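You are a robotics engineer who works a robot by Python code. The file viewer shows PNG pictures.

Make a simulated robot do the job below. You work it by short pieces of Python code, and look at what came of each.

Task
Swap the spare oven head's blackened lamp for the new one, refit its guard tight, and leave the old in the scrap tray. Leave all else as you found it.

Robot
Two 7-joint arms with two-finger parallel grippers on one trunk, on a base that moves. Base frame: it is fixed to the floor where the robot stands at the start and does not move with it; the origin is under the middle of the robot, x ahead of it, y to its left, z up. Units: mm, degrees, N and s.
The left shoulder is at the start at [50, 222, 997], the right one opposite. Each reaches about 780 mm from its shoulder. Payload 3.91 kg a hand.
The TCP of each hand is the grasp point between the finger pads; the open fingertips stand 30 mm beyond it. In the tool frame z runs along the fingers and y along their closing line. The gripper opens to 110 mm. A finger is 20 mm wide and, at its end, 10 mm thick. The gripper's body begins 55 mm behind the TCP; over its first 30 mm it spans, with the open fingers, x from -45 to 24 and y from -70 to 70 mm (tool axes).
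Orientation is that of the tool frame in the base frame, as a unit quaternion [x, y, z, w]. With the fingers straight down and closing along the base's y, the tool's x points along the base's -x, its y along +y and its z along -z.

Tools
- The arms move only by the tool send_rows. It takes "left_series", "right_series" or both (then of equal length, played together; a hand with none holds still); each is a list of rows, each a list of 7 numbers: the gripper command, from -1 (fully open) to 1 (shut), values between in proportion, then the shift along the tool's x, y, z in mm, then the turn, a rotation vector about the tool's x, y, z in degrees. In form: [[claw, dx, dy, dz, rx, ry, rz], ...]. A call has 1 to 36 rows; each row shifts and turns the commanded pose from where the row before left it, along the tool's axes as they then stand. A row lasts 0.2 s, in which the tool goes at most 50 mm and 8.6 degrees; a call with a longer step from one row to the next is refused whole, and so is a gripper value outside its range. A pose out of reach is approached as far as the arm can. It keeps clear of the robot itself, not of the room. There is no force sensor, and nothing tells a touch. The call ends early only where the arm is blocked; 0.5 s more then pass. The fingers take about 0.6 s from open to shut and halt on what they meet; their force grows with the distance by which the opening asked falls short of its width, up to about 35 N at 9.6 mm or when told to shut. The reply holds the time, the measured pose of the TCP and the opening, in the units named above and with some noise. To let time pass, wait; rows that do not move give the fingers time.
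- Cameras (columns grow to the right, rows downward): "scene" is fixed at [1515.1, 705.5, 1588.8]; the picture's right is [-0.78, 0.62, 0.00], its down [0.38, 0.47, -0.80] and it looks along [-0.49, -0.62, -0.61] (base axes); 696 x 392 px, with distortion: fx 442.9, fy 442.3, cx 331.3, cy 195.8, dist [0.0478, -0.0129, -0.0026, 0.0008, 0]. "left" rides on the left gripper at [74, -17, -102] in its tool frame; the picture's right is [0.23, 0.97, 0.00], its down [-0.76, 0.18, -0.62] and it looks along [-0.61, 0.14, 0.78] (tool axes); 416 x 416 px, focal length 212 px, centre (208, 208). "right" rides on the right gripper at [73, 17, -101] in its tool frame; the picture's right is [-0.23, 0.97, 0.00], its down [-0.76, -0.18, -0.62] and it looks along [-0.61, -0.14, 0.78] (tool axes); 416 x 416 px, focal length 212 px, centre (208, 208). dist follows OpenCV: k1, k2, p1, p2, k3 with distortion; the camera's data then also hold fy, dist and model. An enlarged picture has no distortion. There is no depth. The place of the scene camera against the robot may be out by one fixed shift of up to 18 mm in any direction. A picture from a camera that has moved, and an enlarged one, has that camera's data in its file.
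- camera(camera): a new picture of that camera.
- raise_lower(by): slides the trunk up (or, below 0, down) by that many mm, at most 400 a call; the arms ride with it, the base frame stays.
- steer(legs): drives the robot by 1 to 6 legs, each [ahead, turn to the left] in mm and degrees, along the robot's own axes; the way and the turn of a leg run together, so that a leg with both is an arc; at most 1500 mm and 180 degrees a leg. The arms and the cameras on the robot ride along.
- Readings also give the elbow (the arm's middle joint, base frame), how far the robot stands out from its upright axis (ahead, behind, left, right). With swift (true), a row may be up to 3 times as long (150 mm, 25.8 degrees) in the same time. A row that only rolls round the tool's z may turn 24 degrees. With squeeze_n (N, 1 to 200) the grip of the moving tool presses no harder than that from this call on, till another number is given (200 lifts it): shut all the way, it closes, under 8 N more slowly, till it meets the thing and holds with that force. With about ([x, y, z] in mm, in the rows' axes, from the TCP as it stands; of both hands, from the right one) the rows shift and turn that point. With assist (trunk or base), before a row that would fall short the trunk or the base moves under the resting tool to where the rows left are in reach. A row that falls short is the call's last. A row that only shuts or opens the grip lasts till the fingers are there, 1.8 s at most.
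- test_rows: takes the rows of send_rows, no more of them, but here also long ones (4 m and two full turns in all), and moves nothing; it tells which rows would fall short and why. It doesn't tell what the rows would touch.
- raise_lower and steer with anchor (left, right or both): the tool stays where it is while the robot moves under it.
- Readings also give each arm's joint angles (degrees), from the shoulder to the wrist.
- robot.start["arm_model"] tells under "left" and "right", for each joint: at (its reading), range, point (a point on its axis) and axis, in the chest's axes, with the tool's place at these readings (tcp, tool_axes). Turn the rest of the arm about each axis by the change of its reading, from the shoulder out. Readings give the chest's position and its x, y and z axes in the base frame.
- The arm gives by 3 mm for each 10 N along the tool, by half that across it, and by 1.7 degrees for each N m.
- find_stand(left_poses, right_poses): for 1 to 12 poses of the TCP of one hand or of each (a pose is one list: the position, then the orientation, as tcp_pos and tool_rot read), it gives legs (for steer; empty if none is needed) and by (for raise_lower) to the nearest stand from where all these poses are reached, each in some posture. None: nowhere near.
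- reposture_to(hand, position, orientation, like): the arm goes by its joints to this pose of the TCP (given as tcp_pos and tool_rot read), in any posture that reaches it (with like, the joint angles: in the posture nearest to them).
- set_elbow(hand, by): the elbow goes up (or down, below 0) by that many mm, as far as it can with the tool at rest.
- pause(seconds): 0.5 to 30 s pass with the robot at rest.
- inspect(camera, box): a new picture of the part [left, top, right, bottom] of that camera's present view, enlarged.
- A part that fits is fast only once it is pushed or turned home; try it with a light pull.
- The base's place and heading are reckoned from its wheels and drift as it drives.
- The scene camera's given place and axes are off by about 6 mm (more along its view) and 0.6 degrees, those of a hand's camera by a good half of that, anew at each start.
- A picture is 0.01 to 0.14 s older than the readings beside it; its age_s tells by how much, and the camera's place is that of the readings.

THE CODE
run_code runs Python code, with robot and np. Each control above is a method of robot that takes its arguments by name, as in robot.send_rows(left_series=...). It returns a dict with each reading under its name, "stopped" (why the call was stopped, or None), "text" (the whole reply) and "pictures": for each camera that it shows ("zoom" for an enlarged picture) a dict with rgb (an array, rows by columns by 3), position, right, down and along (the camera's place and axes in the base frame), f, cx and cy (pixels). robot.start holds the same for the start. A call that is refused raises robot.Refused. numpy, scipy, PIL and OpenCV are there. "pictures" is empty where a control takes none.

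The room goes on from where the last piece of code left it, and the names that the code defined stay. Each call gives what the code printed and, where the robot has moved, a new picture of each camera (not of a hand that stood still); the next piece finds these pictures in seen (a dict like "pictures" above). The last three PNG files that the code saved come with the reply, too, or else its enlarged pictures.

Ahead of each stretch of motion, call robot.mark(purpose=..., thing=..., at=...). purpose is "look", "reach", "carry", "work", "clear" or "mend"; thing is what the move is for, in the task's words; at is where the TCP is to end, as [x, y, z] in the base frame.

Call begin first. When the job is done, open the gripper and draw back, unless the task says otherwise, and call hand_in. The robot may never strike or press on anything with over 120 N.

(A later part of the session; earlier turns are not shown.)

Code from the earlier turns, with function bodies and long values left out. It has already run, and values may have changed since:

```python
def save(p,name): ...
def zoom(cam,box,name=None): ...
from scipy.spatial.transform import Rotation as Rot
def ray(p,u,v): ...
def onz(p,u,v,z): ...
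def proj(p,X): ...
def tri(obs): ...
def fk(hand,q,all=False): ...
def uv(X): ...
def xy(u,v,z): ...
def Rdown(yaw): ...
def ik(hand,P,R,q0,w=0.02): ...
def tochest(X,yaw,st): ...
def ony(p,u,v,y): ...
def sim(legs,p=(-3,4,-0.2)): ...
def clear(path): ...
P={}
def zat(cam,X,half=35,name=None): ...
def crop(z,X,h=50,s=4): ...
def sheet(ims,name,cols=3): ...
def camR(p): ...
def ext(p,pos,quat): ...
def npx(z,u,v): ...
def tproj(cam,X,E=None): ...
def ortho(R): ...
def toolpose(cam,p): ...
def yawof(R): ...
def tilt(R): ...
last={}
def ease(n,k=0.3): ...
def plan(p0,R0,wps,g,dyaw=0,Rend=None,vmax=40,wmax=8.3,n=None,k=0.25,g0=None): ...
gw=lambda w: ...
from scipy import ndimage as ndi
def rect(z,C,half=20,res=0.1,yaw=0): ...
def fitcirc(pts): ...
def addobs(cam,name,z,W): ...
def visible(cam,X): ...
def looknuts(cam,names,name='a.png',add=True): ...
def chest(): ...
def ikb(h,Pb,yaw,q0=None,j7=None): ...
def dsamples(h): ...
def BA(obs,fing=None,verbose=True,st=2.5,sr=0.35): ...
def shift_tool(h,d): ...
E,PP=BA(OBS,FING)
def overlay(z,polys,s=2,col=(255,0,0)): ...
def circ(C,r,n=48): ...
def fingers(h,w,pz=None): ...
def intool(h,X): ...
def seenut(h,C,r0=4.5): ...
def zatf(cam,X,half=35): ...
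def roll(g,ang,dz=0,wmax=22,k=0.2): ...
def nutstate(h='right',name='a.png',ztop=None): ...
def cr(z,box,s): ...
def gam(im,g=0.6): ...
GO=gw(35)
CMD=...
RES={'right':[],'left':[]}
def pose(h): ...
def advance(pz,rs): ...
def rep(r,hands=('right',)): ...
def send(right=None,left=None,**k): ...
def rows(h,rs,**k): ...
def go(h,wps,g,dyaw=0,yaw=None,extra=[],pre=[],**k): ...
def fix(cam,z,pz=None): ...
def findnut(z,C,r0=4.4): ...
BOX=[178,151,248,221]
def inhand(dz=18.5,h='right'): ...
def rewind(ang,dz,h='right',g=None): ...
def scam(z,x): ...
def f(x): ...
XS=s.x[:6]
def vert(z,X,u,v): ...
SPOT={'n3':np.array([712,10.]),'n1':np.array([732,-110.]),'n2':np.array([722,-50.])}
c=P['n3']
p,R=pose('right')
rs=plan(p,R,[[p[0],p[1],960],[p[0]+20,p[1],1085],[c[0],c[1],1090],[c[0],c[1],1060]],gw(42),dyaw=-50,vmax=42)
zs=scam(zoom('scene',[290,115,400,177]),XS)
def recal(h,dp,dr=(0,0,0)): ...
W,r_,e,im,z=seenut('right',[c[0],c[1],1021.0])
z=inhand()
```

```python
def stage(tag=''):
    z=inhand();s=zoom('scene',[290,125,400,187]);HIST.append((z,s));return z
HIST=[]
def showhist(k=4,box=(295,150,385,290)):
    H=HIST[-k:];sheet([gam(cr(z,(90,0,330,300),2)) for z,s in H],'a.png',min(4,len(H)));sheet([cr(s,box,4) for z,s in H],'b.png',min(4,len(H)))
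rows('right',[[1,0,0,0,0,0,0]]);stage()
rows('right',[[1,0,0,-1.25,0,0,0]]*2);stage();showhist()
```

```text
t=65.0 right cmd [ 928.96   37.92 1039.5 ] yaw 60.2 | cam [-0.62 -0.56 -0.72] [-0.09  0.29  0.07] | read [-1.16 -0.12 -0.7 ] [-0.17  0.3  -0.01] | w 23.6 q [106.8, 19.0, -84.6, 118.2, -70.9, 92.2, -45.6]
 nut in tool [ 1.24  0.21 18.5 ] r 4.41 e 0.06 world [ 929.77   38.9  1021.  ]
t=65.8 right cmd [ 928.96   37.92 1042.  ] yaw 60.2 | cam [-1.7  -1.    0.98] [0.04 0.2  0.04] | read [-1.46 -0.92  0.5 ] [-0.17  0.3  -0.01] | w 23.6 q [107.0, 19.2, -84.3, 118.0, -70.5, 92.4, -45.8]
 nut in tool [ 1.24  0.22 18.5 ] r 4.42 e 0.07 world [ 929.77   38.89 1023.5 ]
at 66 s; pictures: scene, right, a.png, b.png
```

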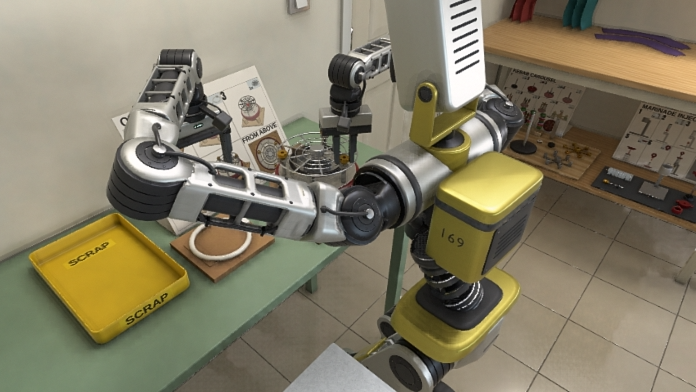

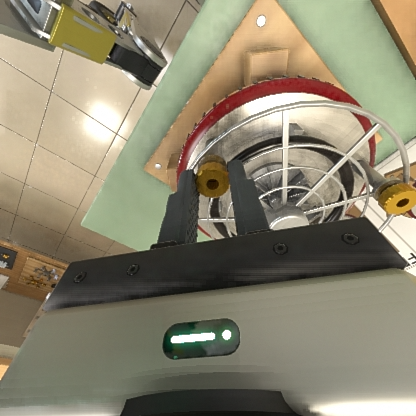

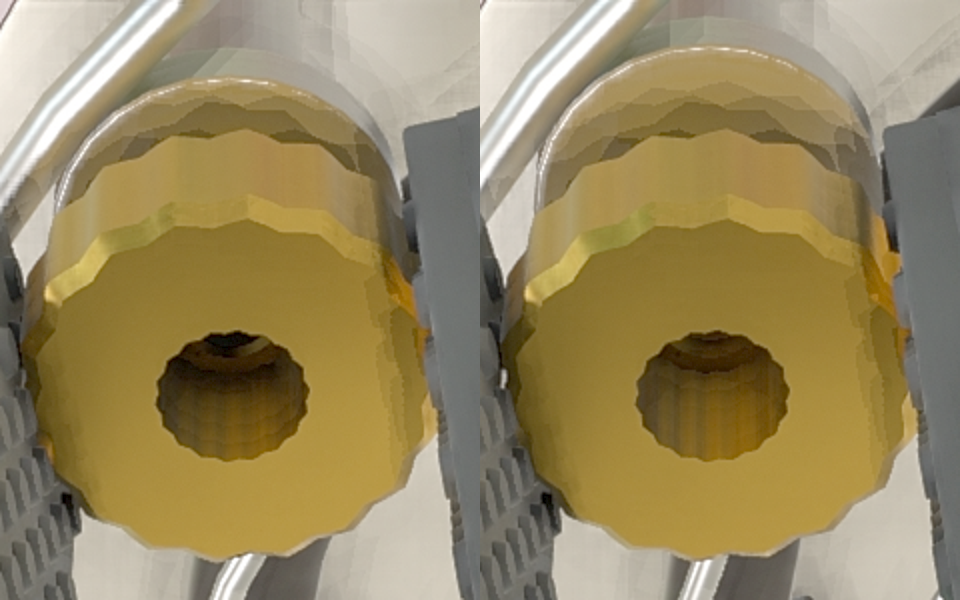

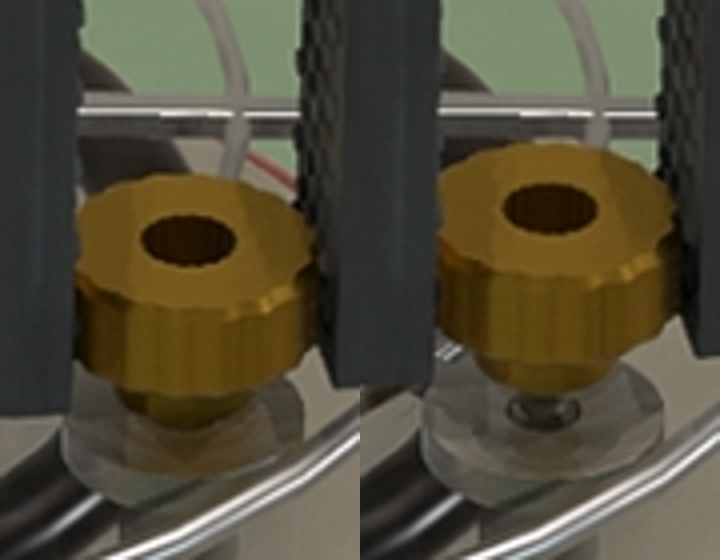

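```python
for i in range(3):
    z0=last['right_tcp_pos'][2]
    rows('right',[[1,0,0,-1.0,0,0,0]]*2);stage()
    d=last['right_tcp_pos'][2]-z0;print('rose',d)
    if d<0.8:break
showhist()
```

```text
t=66.5 right cmd [ 928.96   37.92 1044.  ] yaw 60.2 | cam [ 0.38 -0.68  1.28] [-0.01  0.27  0.03] | read [-0.26 -1.52  1.  ] [ 0.03  0.41 -0.01] | w 23.6 q [107.2, 18.9, -84.0, 117.6, -70.1, 92.8, -46.0]
 nut in tool [ 1.24  0.21 18.5 ] r 4.42 e 0.06 world [ 929.76   38.89 1025.5 ]
rose 2.5
t=67.1 right cmd [ 928.96   37.92 1046.  ] yaw 60.2 | cam [ 1.05 -1.37  0.84] [-0.03  0.19  0.07] | read [-0.96 -1.42  0.3 ] [-0.17  0.3  -0.01] | w 23.6 q [107.5, 18.9, -83.8, 117.5, -69.9, 92.9, -46.0]
 nut in tool [ 1.24  0.22 18.5 ] r 4.42 e 0.07 world [ 929.77   38.89 1027.5 ]
rose 1.2999999999999545
t=67.8 right cmd [ 928.96   37.92 1048.  ] yaw 60.2 | cam [ 1.23 -2.78 -0.24] [-0.02  0.22  0.1 ] | read [-0.06 -2.22  1.2 ] [-0.17  0.3  -0.01] | w 23.6 q [107.6, 18.8, -83.6, 117.1, -69.7, 93.1, -46.1]
 nut in tool [ 1.24  0.22 18.5 ] r 4.42 e 0.06 world [ 929.77   38.89 1029.5 ]
rose 2.900000000000091
at 68 s; pictures: scene, right, a.png, b.png
```

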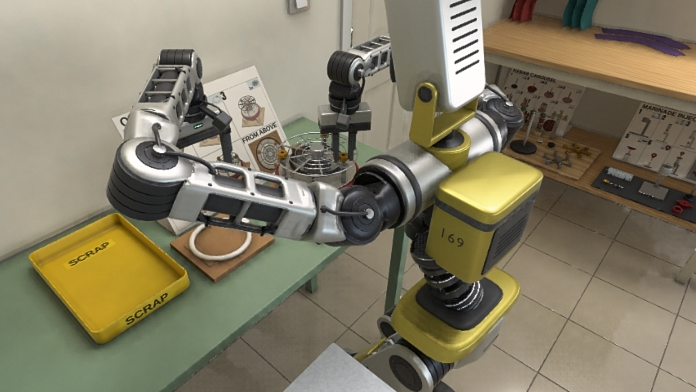

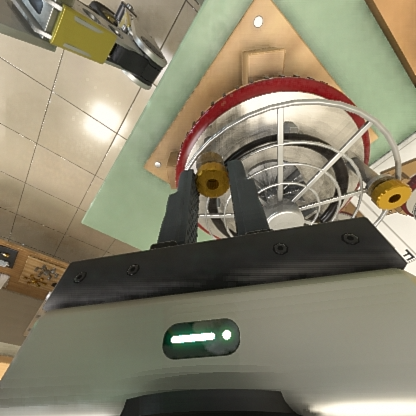

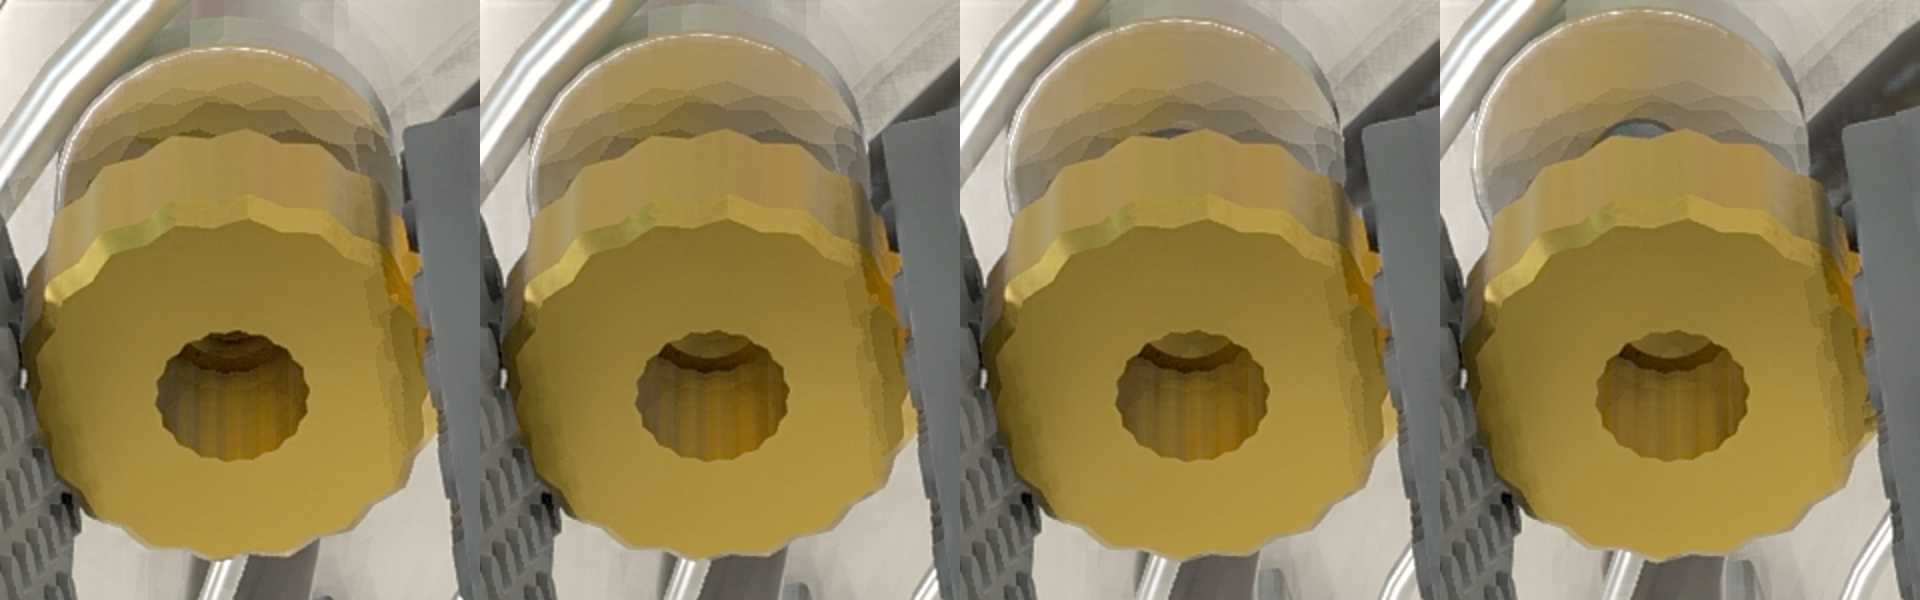

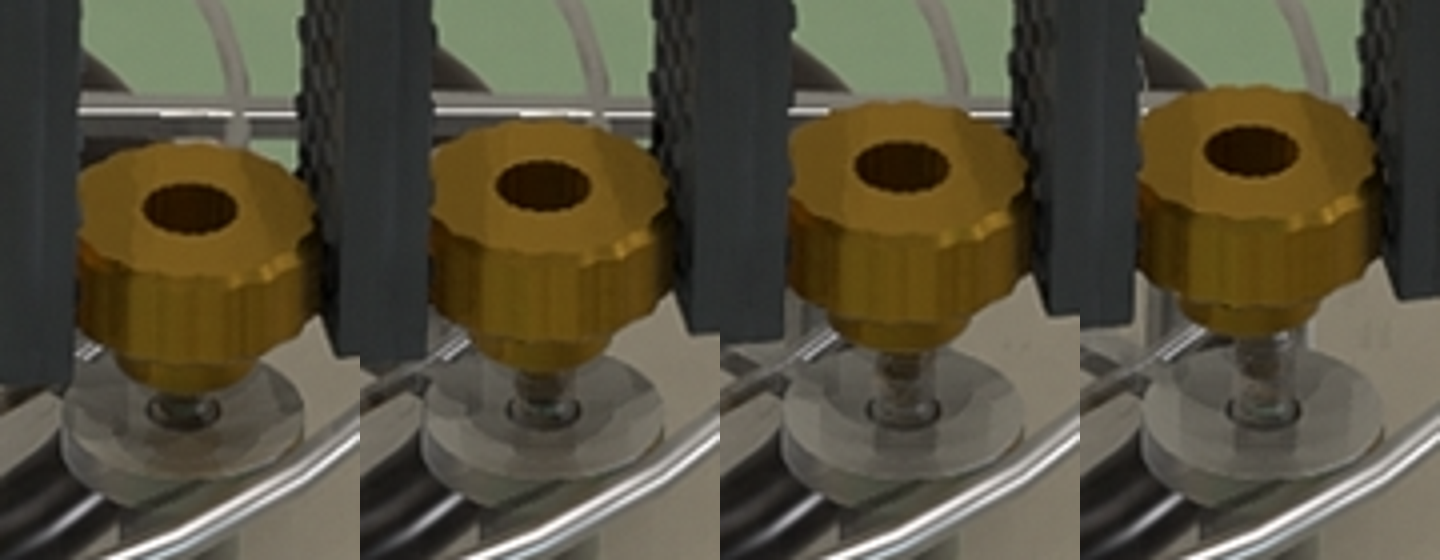

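```python
sp=SPOT['n3'];robot.mark(purpose='carry',thing='guard nut (near)',at=[sp[0],sp[1],884])
p,R=pose('right')
go('right',[[p[0],p[1],1085],[sp[0]+20,sp[1],1075],[sp[0],sp[1],960],[sp[0],sp[1],888]],1,yaw=105,vmax=40)
z=inhand();z2=zoom('right',[150,120,280,250],'a.png')
```

```text
t=70.8 right cmd [712.  10. 888.] yaw 105.0 | cam [ 1.51 -3.17  1.1 ] [-0.51  0.18  0.02] | read [ 1.2 -3.6  0.1] [-0.59  0.17  0.21] | w 23.6 q [79.2, 67.4, -90.3, 135.2, -100.8, 85.7, -122.5]
 nut in tool [ 1.19  0.22 18.5 ] r 4.41 e 0.06 world [711.91  11.21 869.5 ]
at 71 s; pictures: scene, right, a.png
```

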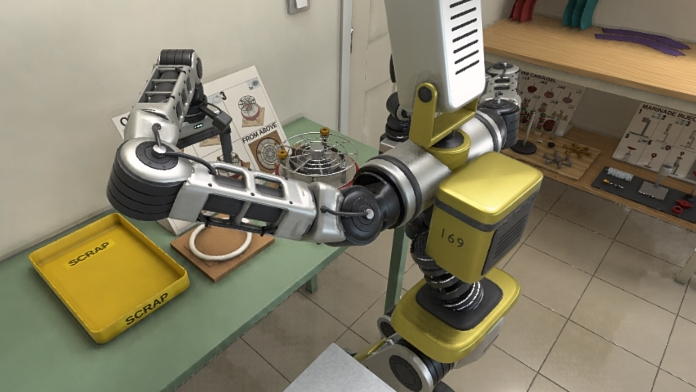

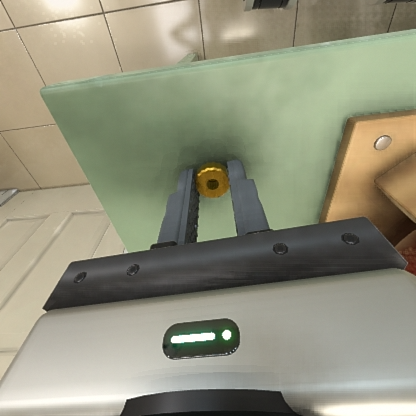

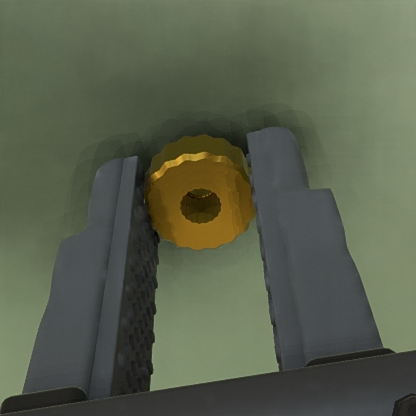

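```python
def blob(z,u,v,h=45):
    g=z['rgb'].astype(float);u,v=int(u),int(v);sub=g[max(v-h,0):v+h,max(u-h,0):u+h];m=(sub[...,2]/(sub[...,0]+1)>0.72)
    l,n=ndi.label(ndi.binary_opening(m,iterations=2));k=np.argmax(ndi.sum(m,l,range(1,n+1)))+1;c=ndi.center_of_mass(ndi.binary_fill_holes(l==k));return c[1]+max(u-h,0)+.5,c[0]+max(v-h,0)+.5
def toolray(h,z,u,v):
    t,R=E[h];d=R@np.r_[npx(z,u,v),1];return t,d/d[2]
SB=[346,106,416,176]
z1=zoom('right',SB,'a.png');b1=blob(z1,214,216,80);t,d=toolray('right',z1,*b1);X1=t+d*(888.5-864-t[2]);print(b1,X1)
rows('right',[[1,0,0,d_,0,0,0] for d_ in (2.5,2.5,1.5)])
z2=zoom('right',SB,'b.png');b2=blob(z2,214,230,90);t,d=toolray('right',z2,*b2)
k=((X1-t)[:2]@d[:2])/(d[:2]@d[:2]);X2=t+k*d;print(b2,X2,'descent',X1[2]-X2[2]);z=inhand()
```

```text
(np.float64(211.17179700499167), np.float64(207.90640599001665)) [  5.21 110.85  24.5 ]
t=71.6 right cmd [712.   10.  881.5] yaw 105.0 | cam [-0.99 -1.43  2.93] [-0.37  0.07  0.03] | read [ 0.6 -2.9  1.4] [-0.41  0.03  0.11] | w 23.6 q [78.5, 67.9, -90.7, 135.2, -101.6, 85.1, -122.8]
(np.float64(248.8975686627645), np.float64(238.06280954524988)) [  4.72 110.48  17.64] descent 6.8584000628393085
 nut in tool [ 1.19  0.22 18.5 ] r 4.42 e 0.07 world [711.91  11.21 863.  ]
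at 72 s; pictures: scene, right, a.png, b.png
```

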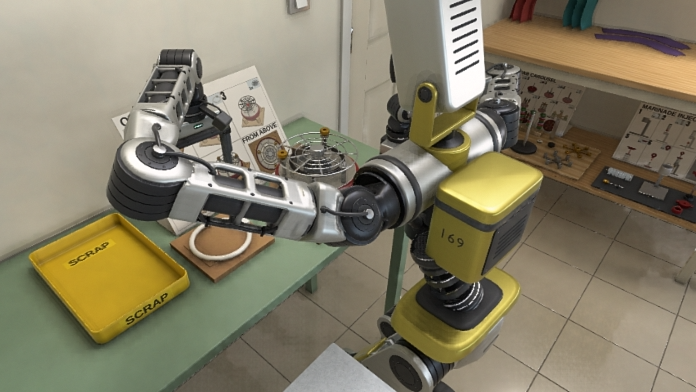

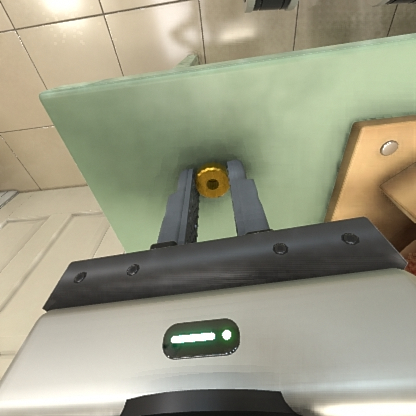

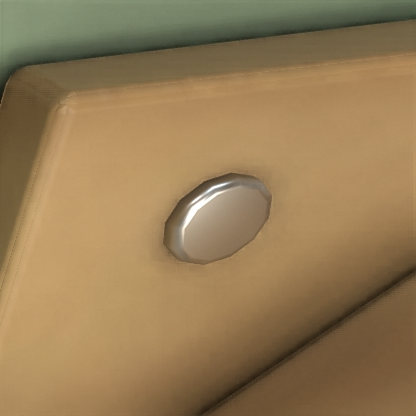

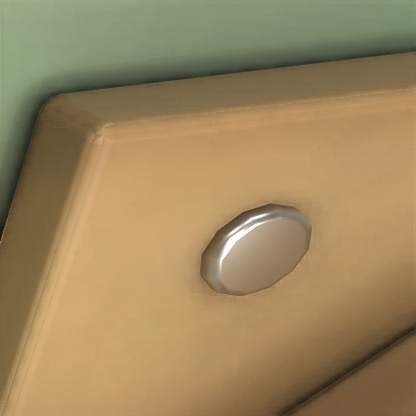

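```python
rows('right',[[1,0,0,1.0,0,0,0]]*2)
z3=zoom('right',SB);b3=blob(z3,250,240,90);t,d=toolray('right',z3,*b3)
k=((X2-t)[:2]@d[:2])/(d[:2]@d[:2]);X3=t+k*d;print(b3,X3,'descent',X2[2]-X3[2]);z=inhand()
```

```text
t=72.1 right cmd [712.   10.  879.5] yaw 105.0 | cam [-0.75 -2.14  3.59] [-0.27 -0.01  0.1 ] | read [ 0.5 -3.   3.4] [-0.32 -0.04  0.27] | w 23.6 q [78.4, 67.9, -90.7, 135.1, -101.4, 85.0, -123.1]
(np.float64(247.0447004608295), np.float64(237.41198156682026)) [  4.69 110.46  17.88] descent -0.2429819265083779
 nut in tool [ 1.19  0.23 18.5 ] r 4.42 e 0.07 world [711.91  11.21 861.  ]
at 72 s; pictures: scene, 241_zoom.png, 242_zoom.png
```

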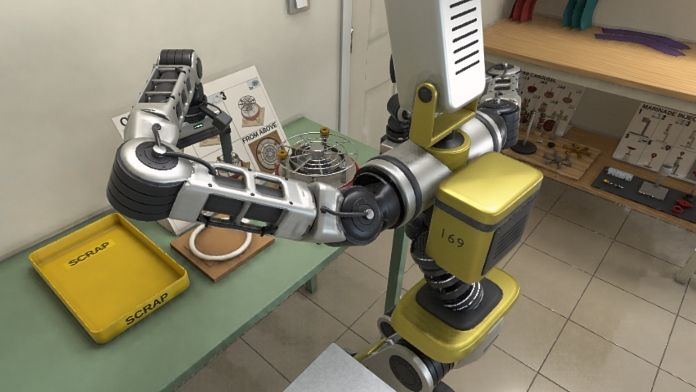

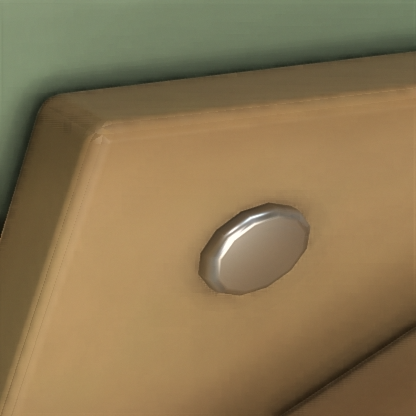

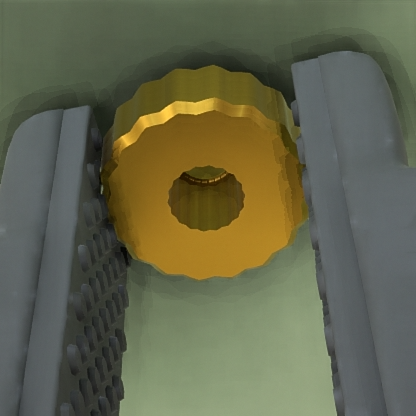

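```python
def pureroll(rs): return [[*a[:4],0,0,a[6]] for a in rs]
def travel(h,wps,g,dyaw,pre=[],vmax=42,wmax=20,test=True,k=0.25):
    p,R=advance(pose(h),pre)
    rs=pre+pureroll(plan(p,R,wps,g,dyaw=dyaw,Rend=Rot.from_euler('z',dyaw,degrees=True).as_matrix()@R,vmax=vmax,wmax=wmax,k=k))
    t=robot.test_rows(**{h+'_series':[[float(x) for x in a] for a in rs]})['text']
    if t!='every row is in reach': print(len(rs),t);return None
    return rows(h,rs)
robot.mark(purpose='clear',thing='guard nut (near)',at=[712,10,910])
rows('right',[[1,0,0,-2,0,0,0],[gw(42),0,0,0,0,0,0],[gw(42),0,0,-8,0,0,0],[gw(42),0,0,-14,0,0,0]])
W,r_,e,im,z=seenut('right',[712,10,864]);print('parked',W,r_,e);PARK={'n3':W};im.save('a.png')
c=P['n1'];robot.mark(purpose='reach',thing='guard nut (far right)',at=[c[0],c[1],1037])
p,R=pose('right')
travel('right',[[p[0],p[1],990],[p[0]+25,p[1]-15,1090],[c[0],c[1],1095],[c[0],c[1],1060]],gw(42),-310)
W,r_,e,im,z=seenut('right',c);print(W,r_,e,intool('right',W));overlay(z,[circ(W,12.5)],1).save('b.png');print([l for l in last['text'].split('\n') if 'allow' in l])
```

```text
t=73.7 right cmd [712.   10.  903.5] yaw 105.0 | cam [-1.99 -4.15  3.1 ] [-0.27 -0.02  0.05] | read [-2.9 -5.1  4.4] [-0.32 -0.04  0.27] | w 42.7 q [81.3, 68.6, -88.0, 135.7, -96.9, 87.9, -123.6]
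parked [713.21  14.4  864.  ] 4.337020016132734 0.06026543621506804
Traceback (most recent call last):
  File "code45", line 13, in <module>
    travel('right',[[p[0],p[1],990],[p[0]+25,p[1]-15,1090],[c[0],c[1],1095],[c[0],c[1],1060]],gw(42),-310)
    ~~~~~~^^^^^^^^^^^^^^^^^^^^^^^^^^^^^^^^^^^^^^^^^^^^^^^^^^^^^^^^^^^^^^^^^^^^^^^^^^^^^^^^^^^^^^^^^^^^^^^^
  File "code45", line 7, in travel
    return rows(h,rs)
  File "code30", line 26, in rows
    def rows(h,rs,**k): return send(**{h:rs},**k)
                               ~~~~^^^^^^^^^^^^^^
  File "code30", line 22, in send
    r=robot.send_rows(**a,**k);hs=[]
Refused: row 3 steps farther than a row can; nothing moved
at 74 s; pictures: scene, right, a.png
```

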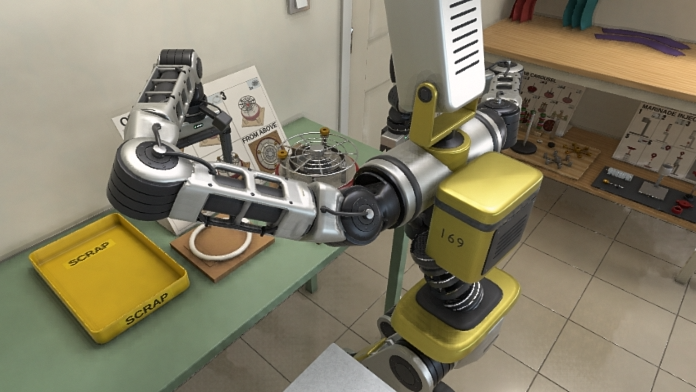

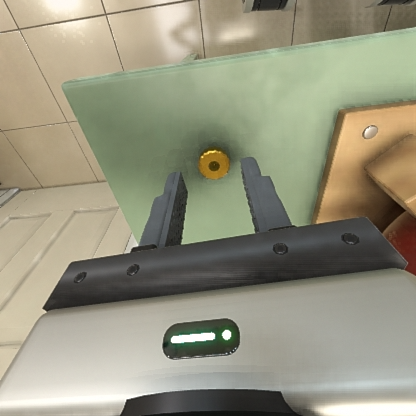

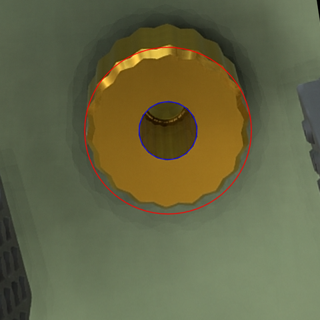

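```python
def sync(h,rot=0.7):
    x=RES[h][-1];recal(h,(x[1:4]+x[4:7])/2,rot*(x[7:10]+x[10:13])/2);RES[h].append(np.r_[x[0],np.zeros(12)])
sync('right');W,r_,e,im,z=seenut('right',[712,10,864.5]);print('parked',W,r_,e);PARK={'n3':W}
def travel(h,wps,g,dyaw,pre=[],vmax=42,k=None,dosync=True,extra=[]):
    p,R=advance(pose(h),pre)
    k=k if k is not None else (0.25 if abs(dyaw)<200 else 0.08)
    rs=pre+plan(p,R,wps,g,dyaw=dyaw,vmax=vmax,wmax=8.55,k=k)+extra
    if len(rs)>36: print('too long',len(rs));return None
    t=robot.test_rows(**{h+'_series':[[float(x) for x in a] for a in rs]})['text']
    if t!='every row is in reach': print(len(rs),t);return None
    r=rows(h,rs)
    if dosync: sync(h)
    print([l for l in r['text'].split('\n') if 'allow' in l]);return r
p,R=pose('right')
if travel('right',[[p[0],p[1],1000],[p[0]+25,p[1]-15,1090],[c[0],c[1],1090],[c[0],c[1],1060]],gw(42),-280):
    W,r_,e,im,z=seenut('right',c);print(W,r_,e,intool('right',W));overlay(z,[circ(W,12.5)],1).save('b.png')
```

```text
parked [710.94   7.96 864.5 ] 4.4354436170968885 0.059873041282920175
t=81.1 right cmd [ 875.05 -102.33 1060.  ] yaw -174.9 | cam [ 2.32  2.08 -2.75] [-0.17  0.33 -0.14] | read [ 2.45  0.83 -3.3 ] [-0.13  0.34 -0.3 ] | w 42.7 q [114.6, 26.2, -98.8, 96.2, -68.2, 90.3, 157.7]
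["right joints allow a turn about the tool's z of: [40.0, -330.0]"]
[ 874.72 -102.71 1018.25] 4.409163623650502 0.05859506794737897 [ 2.71 -1.53 38.73]
at 81 s; pictures: scene, right, b.png
```

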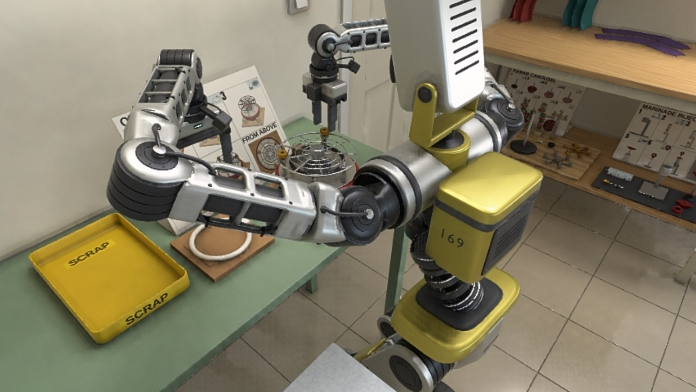

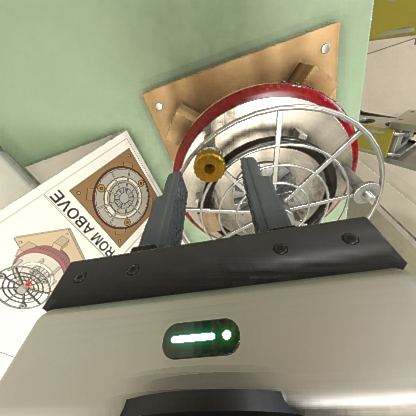

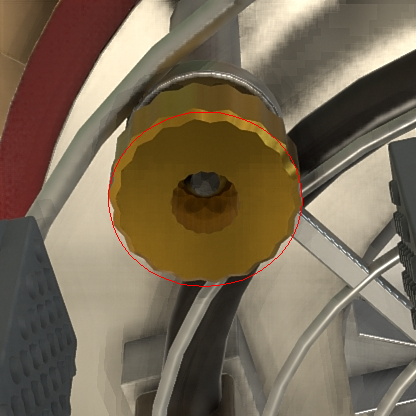

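```python
P['n1']=W.copy();c=P['n1']
go('right',[[c[0],c[1],1048],[c[0],c[1],1037.0]],gw(35),dyaw=-32,vmax=10)
z=inhand();print([l for l in last['text'].split('\n') if 'allow' in l])
for a in (-355,-362,-370):print(a,robot.test_rows(right_series=[[1,0,0,0,0,0,a/20]]*20)['text'])
```

```text
t=82.6 right cmd [ 874.72 -102.71 1037.  ] yaw 153.0 | cam [-1.59  1.05  1.62] [ 0.34 -0.06  0.33] | read [-2.02  1.01  0.8 ] [ 0.31 -0.19  0.33] | w 35.4 q [139.1, 13.9, -135.7, 97.5, -40.3, 64.3, 172.3]
 nut in tool [-0.77  0.37 18.5 ] r 4.37 e 0.05 world [ 875.57 -102.73 1018.5 ]
["right joints allow a turn about the tool's z of: [10.0, -360.0]"]
-355 every row is in reach
-362 every row is in reach
-370 right hand would fall short: row 20 (row 20: joint 7 at its end (1 is at the shoulder); short by 0.0 mm and 4.0 degrees; another posture of the arm reaches the last pose; with assist the robot looks for a place from which the rows are in reach)
at 83 s; pictures: scene, right, 261_zoom.png
```

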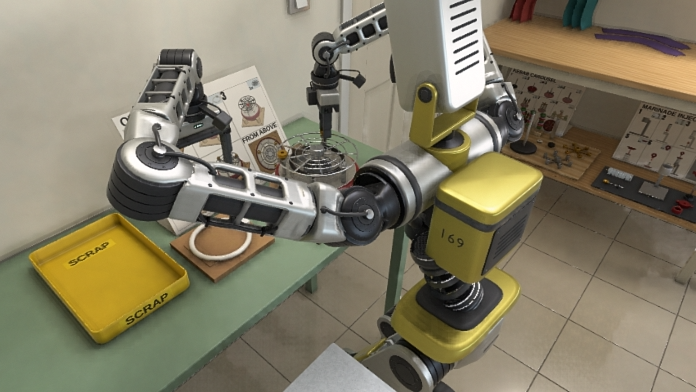

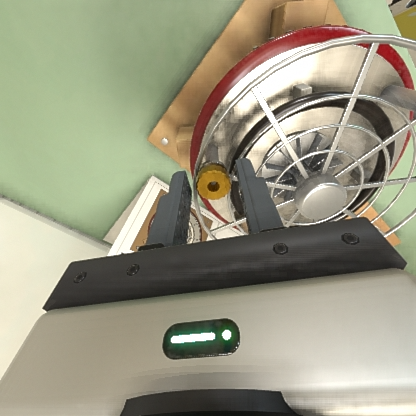

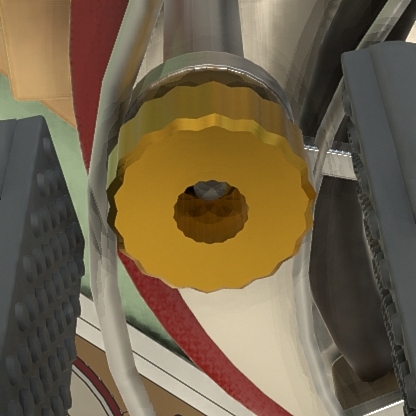

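```python
def nut3d(h='right',dz=18.5,RH=4.42):
    p,R=pose(h);z=fix(h,zoom(h,BOX));W,r_,e,im=findnut(z,p+R@np.array([0,0,dz]));X=intool(h,W);t=E[h][0]
    Xs=t+(X-t)*RH/r_
    print('  nut in tool',X,'r %.3f e %.2f'%(r_,e),'by size',Xs);return X,Xs,e,z
def centre_row(g=1,zt=None):
    X,Xs,e,z=nut3d();M=(X+Xs)/2
    if e>0.15 or np.abs(M[:2]).max()>4: raise Exception('nut not where expected')
    dx=M[0]-0.2;dy=M[1]-0.25
    return [g,dx*(abs(dx)>0.6),dy*(abs(dy)>0.6),0,0,0,0]
c=P['n1'];robot.mark(purpose='work',thing='guard nut (far right): unscrew',at=[c[0],c[1],1042])
rows('right',[[GO,-1.5,0,1.0,0,0,0],[1,0,0,0,0,0,0]]+roll(1,-358,dz=-1.0,wmax=23.5,k=0.15));stage()
for i in range(2):
    rows('right',[[GO,0,0,0,0,0,0]]+roll(GO,358,wmax=23.5,k=0.15))
    cr_=centre_row(GO)
    rows('right',([cr_] if np.any(cr_[1:]) else [])+[[1,0,0,0,0,0,0]]+roll(1,-358,dz=-1.0 if i==0 else -3.0,wmax=23.5,k=0.15));stage()
showhist(3,(170,0,270,120))
```

```text
t=87.1 right cmd [ 876.05 -103.39 1037.  ] yaw 151.0 | cam [-1.2   0.42  0.42] [0.05 0.07 0.3 ] | read [-0.95 -0.01  0.7 ] [ 0.11 -0.03  0.44] | w 23.2 q [105.0, 27.6, -90.2, 97.4, -75.8, 94.9, -166.5]
 nut in tool [-0.21  0.29 18.5 ] r 4.41 e 0.04 world [ 876.37 -103.24 1018.5 ]
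t=91.4 right cmd [ 876.05 -103.39 1037.  ] yaw 153.0 | cam [-0.73  0.48  1.71] [-0.09 -0.1   0.13] | read [-0.75  0.09  1.2 ] [-0.16 -0.2   0.22] | w 35.6 q [138.7, 14.1, -134.8, 97.3, -41.2, 64.6, 173.2]
  nut in tool [ 1.15  0.48 18.5 ] r 4.376 e 0.07 by size [ 0.37  0.34 19.77]
t=95.9 right cmd [ 876.05 -103.39 1038.  ] yaw 151.0 | cam [-0.77  1.43  2.77] [-0.12  0.08  0.11] | read [-1.25 -0.01  1.9 ] [-0.22  0.06  0.19] | w 22.2 q [105.0, 27.4, -90.1, 97.4, -76.0, 95.0, -166.2]
 nut in tool [ 1.11  0.37 18.5 ] r 4.36 e 0.05 world [ 875.26 -102.53 1019.5 ]
t=100.4 right cmd [ 876.05 -103.39 1038.  ] yaw 153.0 | cam [-0.17  1.09  1.58] [-0.13 -0.03  0.1 ] | read [-1.05  0.49  1.2 ] [-0.28 -0.17 -0.03] | w 35.1 q [139.2, 13.5, -135.4, 97.3, -40.4, 64.3, 172.8]
  nut in tool [ 1.69  0.03 18.5 ] r 4.377 e 0.03 by size [ 0.94 -0.11 19.73]
t=105.0 right cmd [ 875.06 -102.88 1041.  ] yaw 151.0 | cam [-1.73  0.69  0.01] [0.31 0.27 0.32] | read [-0.86  0.18 -1.  ] [0.39 0.14 0.19] | w 22.1 q [105.0, 27.5, -89.8, 97.3, -75.6, 95.5, -166.5]
 nut in tool [-0.18  0.37 18.5 ] r 4.38 e 0.07 world [ 875.4  -102.65 1022.5 ]
at 105 s; pictures: scene, right, a.png, b.png
```

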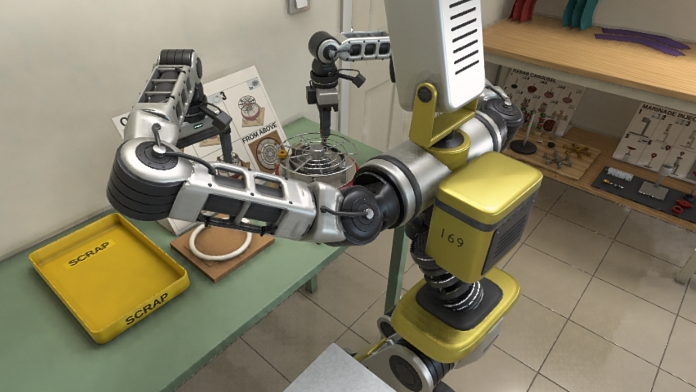

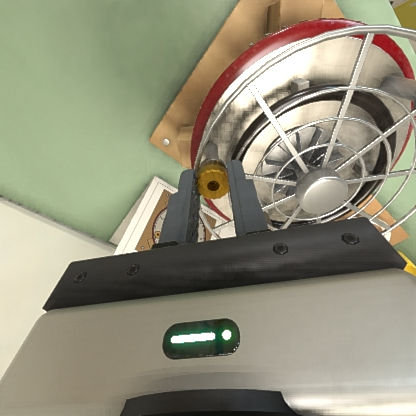

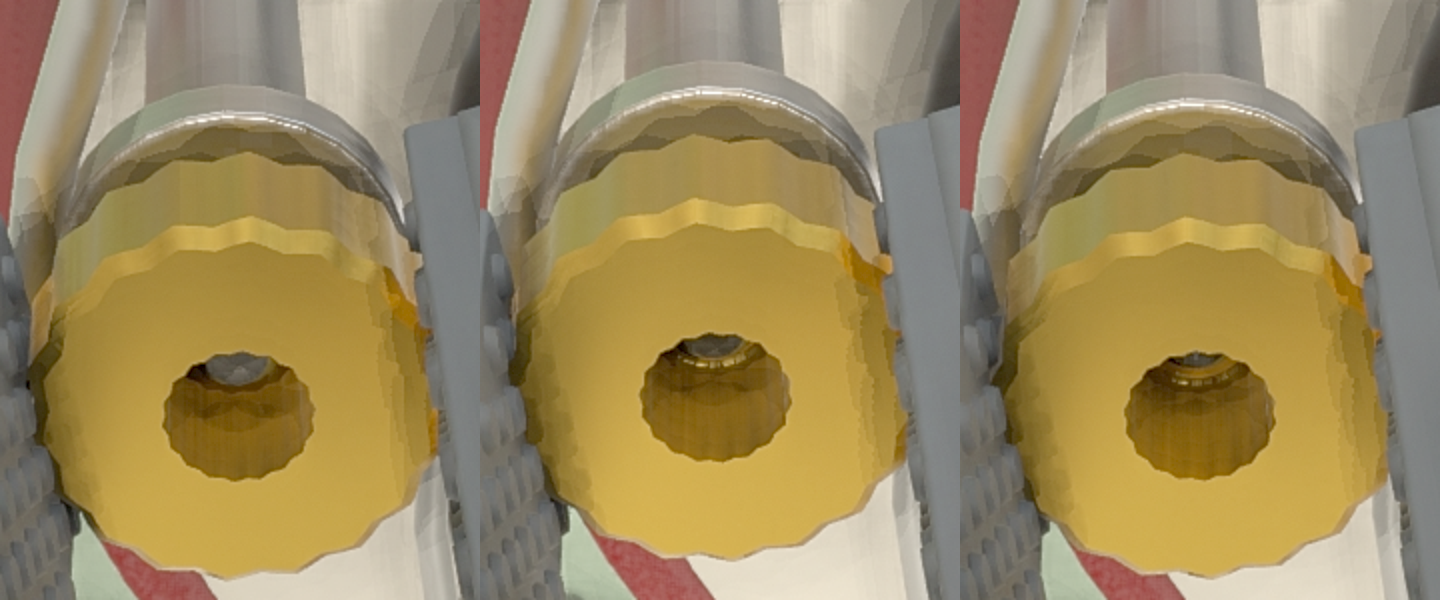

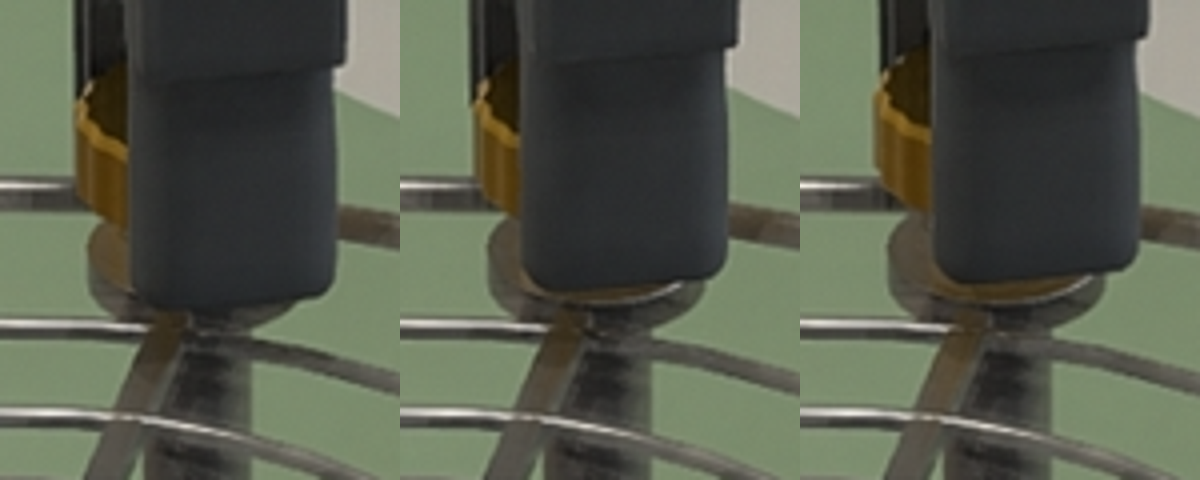

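```python
rows('right',[[1,0,0,1.5,0,0,0],[GO,0,0,0,0,0,0]]+roll(GO,210,wmax=23.5,k=0.2))
cr_=centre_row(GO);stage()
rows('right',([cr_] if np.any(cr_[1:]) else [])+[[1,0,0,0,0,0,0]]+roll(1,-170,dz=-3.0,wmax=23.5,k=0.2));stage()
showhist(2,(170,0,270,120))
```

```text
t=108.5 right cmd [ 875.06 -102.88 1039.5 ] yaw -59.0 | cam [-2.04  0.16  1.04] [ 0.19 -0.1   0.23] | read [-2.46  0.28  2.2 ] [ 0.14 -0.21  0.22] | w 35.3 q [121.4, 25.1, -110.5, 97.1, -62.2, 81.4, 37.8]
  nut in tool [ 2.92 -0.81 18.5 ] r 4.342 e 0.06 by size [ 1.56 -1.08 20.75]
 nut in tool [ 2.92 -0.82 18.5 ] r 4.34 e 0.06 world [ 877.26 -104.97 1021.  ]
t=111.6 right cmd [ 877.14 -104.02 1042.5 ] yaw 111.0 | cam [-1.35  1.45  0.57] [0.04 0.09 0.46] | read [-1.04  0.42  0.1 ] [ 0.   -0.    0.48] | w 23.6 q [107.4, 27.2, -91.9, 96.6, -73.9, 94.2, -127.3]
 nut in tool [ 1.3   0.47 18.5 ] r 4.33 e 0.07 world [ 877.11 -102.63 1024.  ]
at 112 s; pictures: scene, right, a.png, b.png
```

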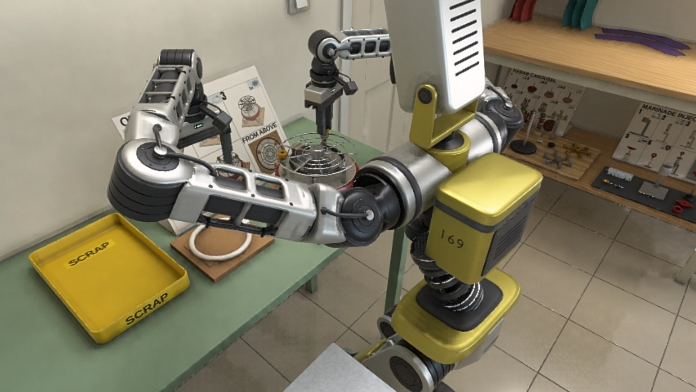

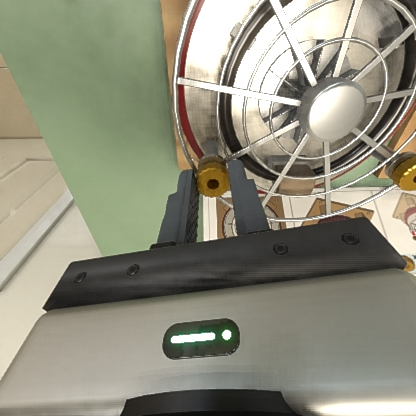

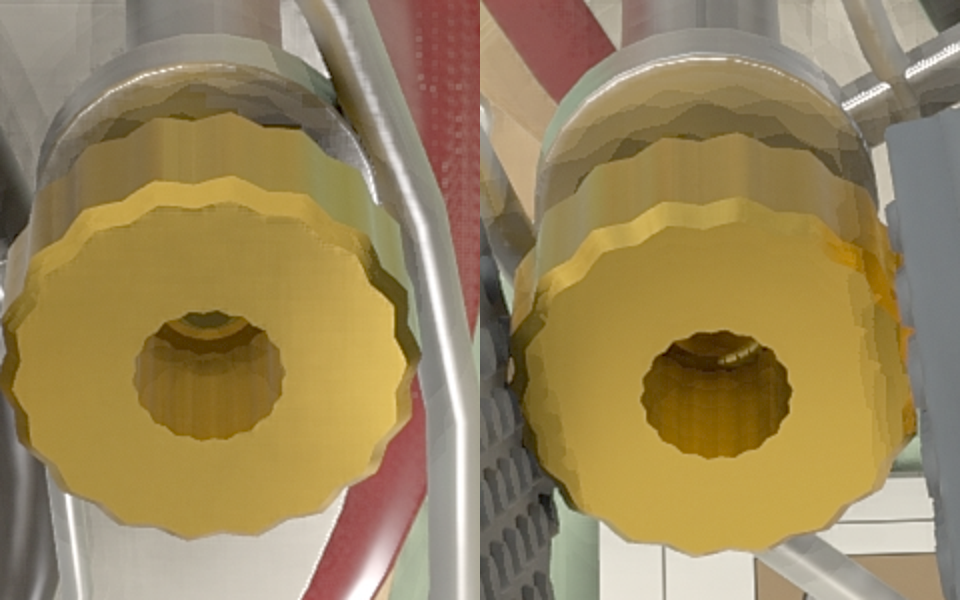

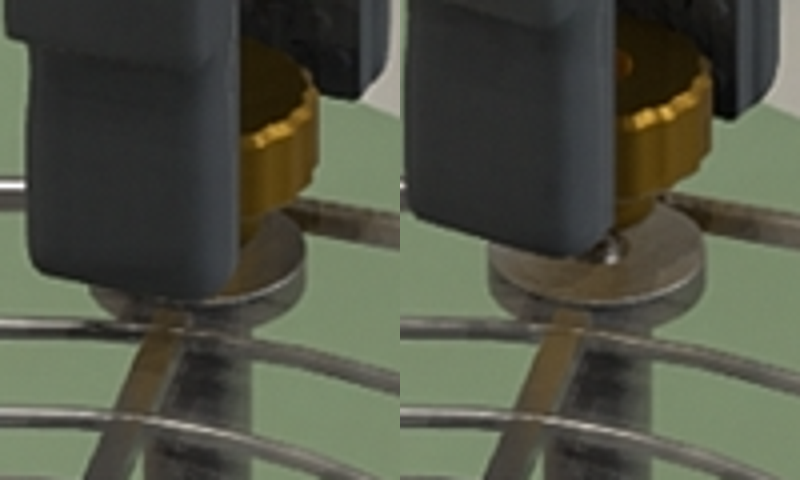

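```python
sp=SPOT['n1'];robot.mark(purpose='carry',thing='guard nut (far right)',at=[sp[0],sp[1],885])
rows('right',[[1,0,0,-1.6,0,0,-2.5]]*6);stage();showhist(2,(170,0,270,120))
```

```text
t=113.1 right cmd [ 877.14 -104.02 1052.1 ] yaw 126.0 | cam [-0.75  0.24  2.32] [ 0.16 -0.32  0.02] | read [0.56 1.12 2.3 ] [ 0.2  -0.36 -0.07] | w 23.6 q [108.1, 26.9, -90.9, 95.7, -72.9, 95.2, -142.1]
 nut in tool [ 1.31  0.47 18.5 ] r 4.33 e 0.06 world [ 876.75 -102.68 1033.6 ]
at 113 s; pictures: scene, right, a.png, b.png
```

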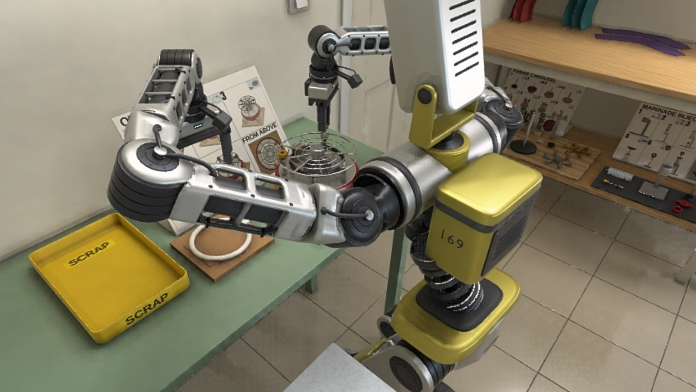

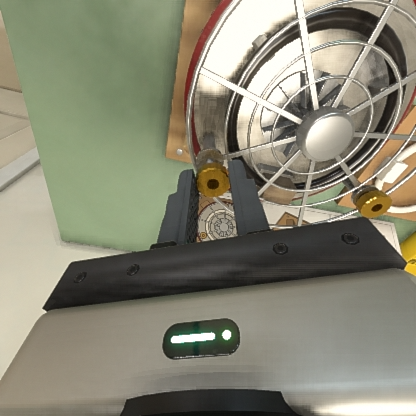

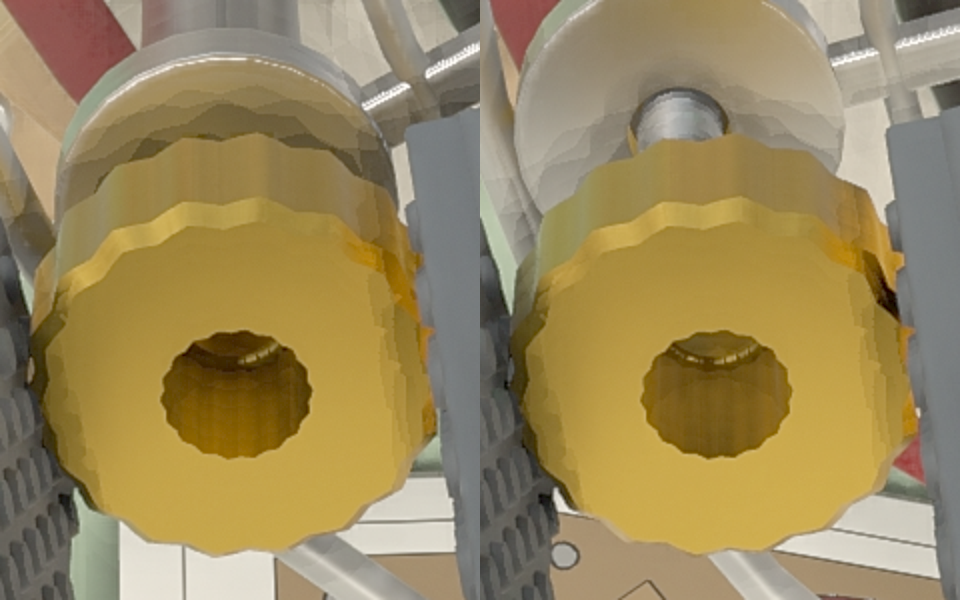

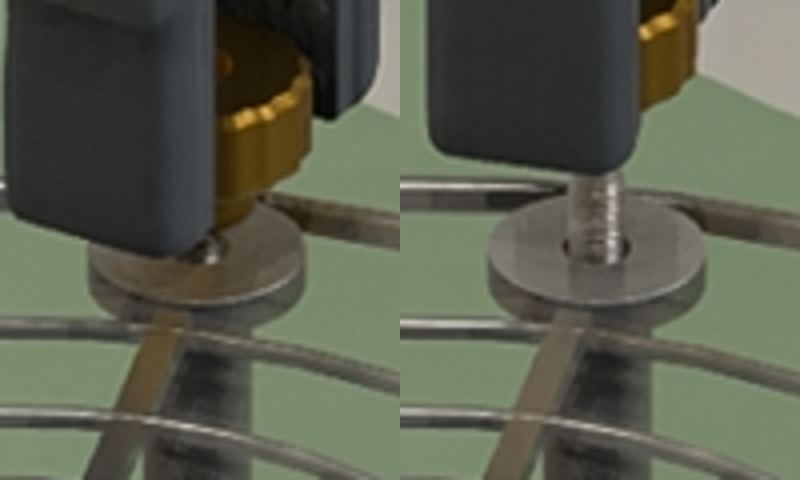

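```python
def setdown(n,zc):
    sp=SPOT[n];p,R=pose('right')
    r=travel('right',[[p[0],p[1],1075],[sp[0]+15,sp[1],1075],[sp[0],sp[1],960],[sp[0],sp[1],zc+7]],1,(105-yawof(R)+180)%360-180,vmax=40)
    if r is None: return
    p,R=pose('right');d=p[2]-(zc-2.0)
    rows('right',[[1,0,0,d*f_,0,0,0] for f_ in (.45,.35,.2)]);inhand()
sync('right');setdown('n1',885.4)
```

```text
t=115.7 right cmd [ 732.  -110.   892.4] yaw 105.0 | cam [-0.13 -0.37 -1.23] [ 0.05 -0.11  0.21] | read [-0.2 -1.3 -0. ] [-0.16 -0.02  0.11] | w 23.6 q [93.1, 52.1, -102.2, 107.7, -91.0, 80.1, -135.4]
["right joints allow a turn about the tool's z of: [300.0, -30.0]"]
t=116.5 right cmd [ 731.84 -110.84  883.4 ] yaw 105.1 | cam [-1.2   0.84  2.17] [0.02 0.03 0.2 ] | read [-1.04 -0.16  2.6 ] [-0.21  0.09 -0.  ] | w 23.6 q [92.4, 52.0, -102.5, 107.5, -91.8, 79.4, -135.4]
 nut in tool [ 1.3   0.48 18.5 ] r 4.33 e 0.06 world [ 731.98 -109.48  864.9 ]
at 117 s; pictures: scene, right, 305_zoom.png
```

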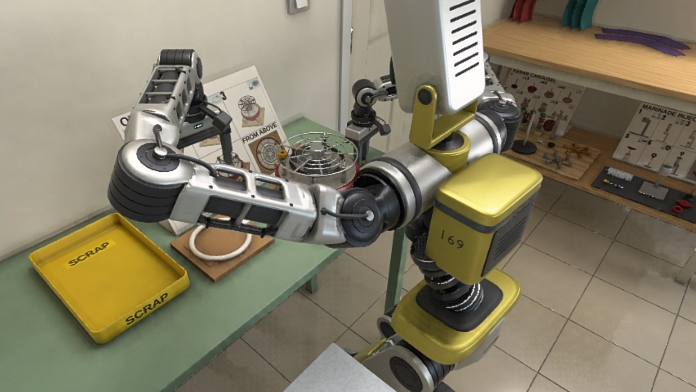

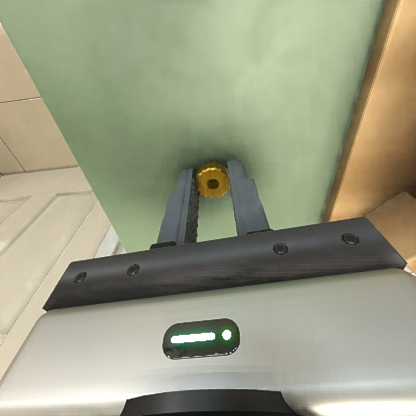

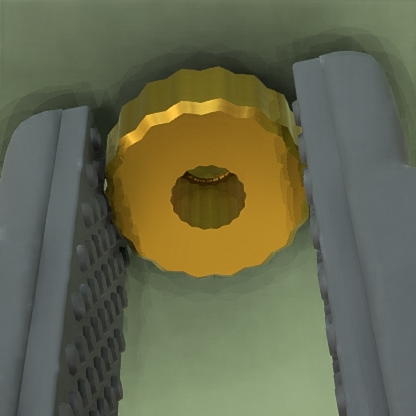

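```python
def release(n,ease_=1.5):
    p,R=pose('right');robot.mark(purpose='clear',thing='guard nut',at=[p[0],p[1],p[2]+24])
    rows('right',[[1,0,0,-ease_,0,0,0],[gw(42),0,0,0,0,0,0],[gw(42),0,0,-8,0,0,0],[gw(42),0,0,-14,0,0,0]]);sync('right')
    W,r_,e,im,z=seenut('right',[*SPOT[n],864.5]);print('parked',W,r_,e);PARK[n]=W;im.save('a.png');return e<0.15
if release('n1'):
    c=P['n2'];robot.mark(purpose='reach',thing='guard nut (far left)',at=[c[0],c[1],1037]);p,R=pose('right')
    if travel('right',[[p[0],p[1],1010],[p[0]+25,p[1],1095],[c[0],c[1],1090],[c[0],c[1],1060]],gw(42),-280):
        W,r_,e,im,z=seenut('right',c);print(W,r_,e,intool('right',W));overlay(z,[circ(W,12.5)],1).save('b.png')
```

```text
t=117.9 right cmd [ 731.82 -110.83  906.9 ] yaw 105.1 | cam [-2.05 -0.4  -1.29] [0.06 0.02 0.06] | read [-0.22  0.33 -1.3 ] [-0.21  0.09 -0.  ] | w 41.7 q [94.4, 52.4, -101.0, 108.1, -89.9, 81.9, -135.5]
parked [ 731.21 -110.85  864.5 ] 4.430392545702683 0.06389215932686376
t=125.6 right cmd [1023.24  -78.29 1060.  ] yaw -174.9 | cam [-1.25  1.04 -0.11] [0.32 0.07 0.18] | read [-0.04  1.19  0.6 ] [0.34 0.02 0.14] | w 41.7 q [127.6, -3.7, -114.7, 76.8, -45.8, 77.5, 155.8]
["right joints allow a turn about the tool's z of: [40.0, -340.0]"]
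[1023.45  -78.61 1018.29] 4.404787128034942 0.0569282305196662 [-0.73 -1.67 41.95]
at 126 s; pictures: scene, right, a.png, b.png
```

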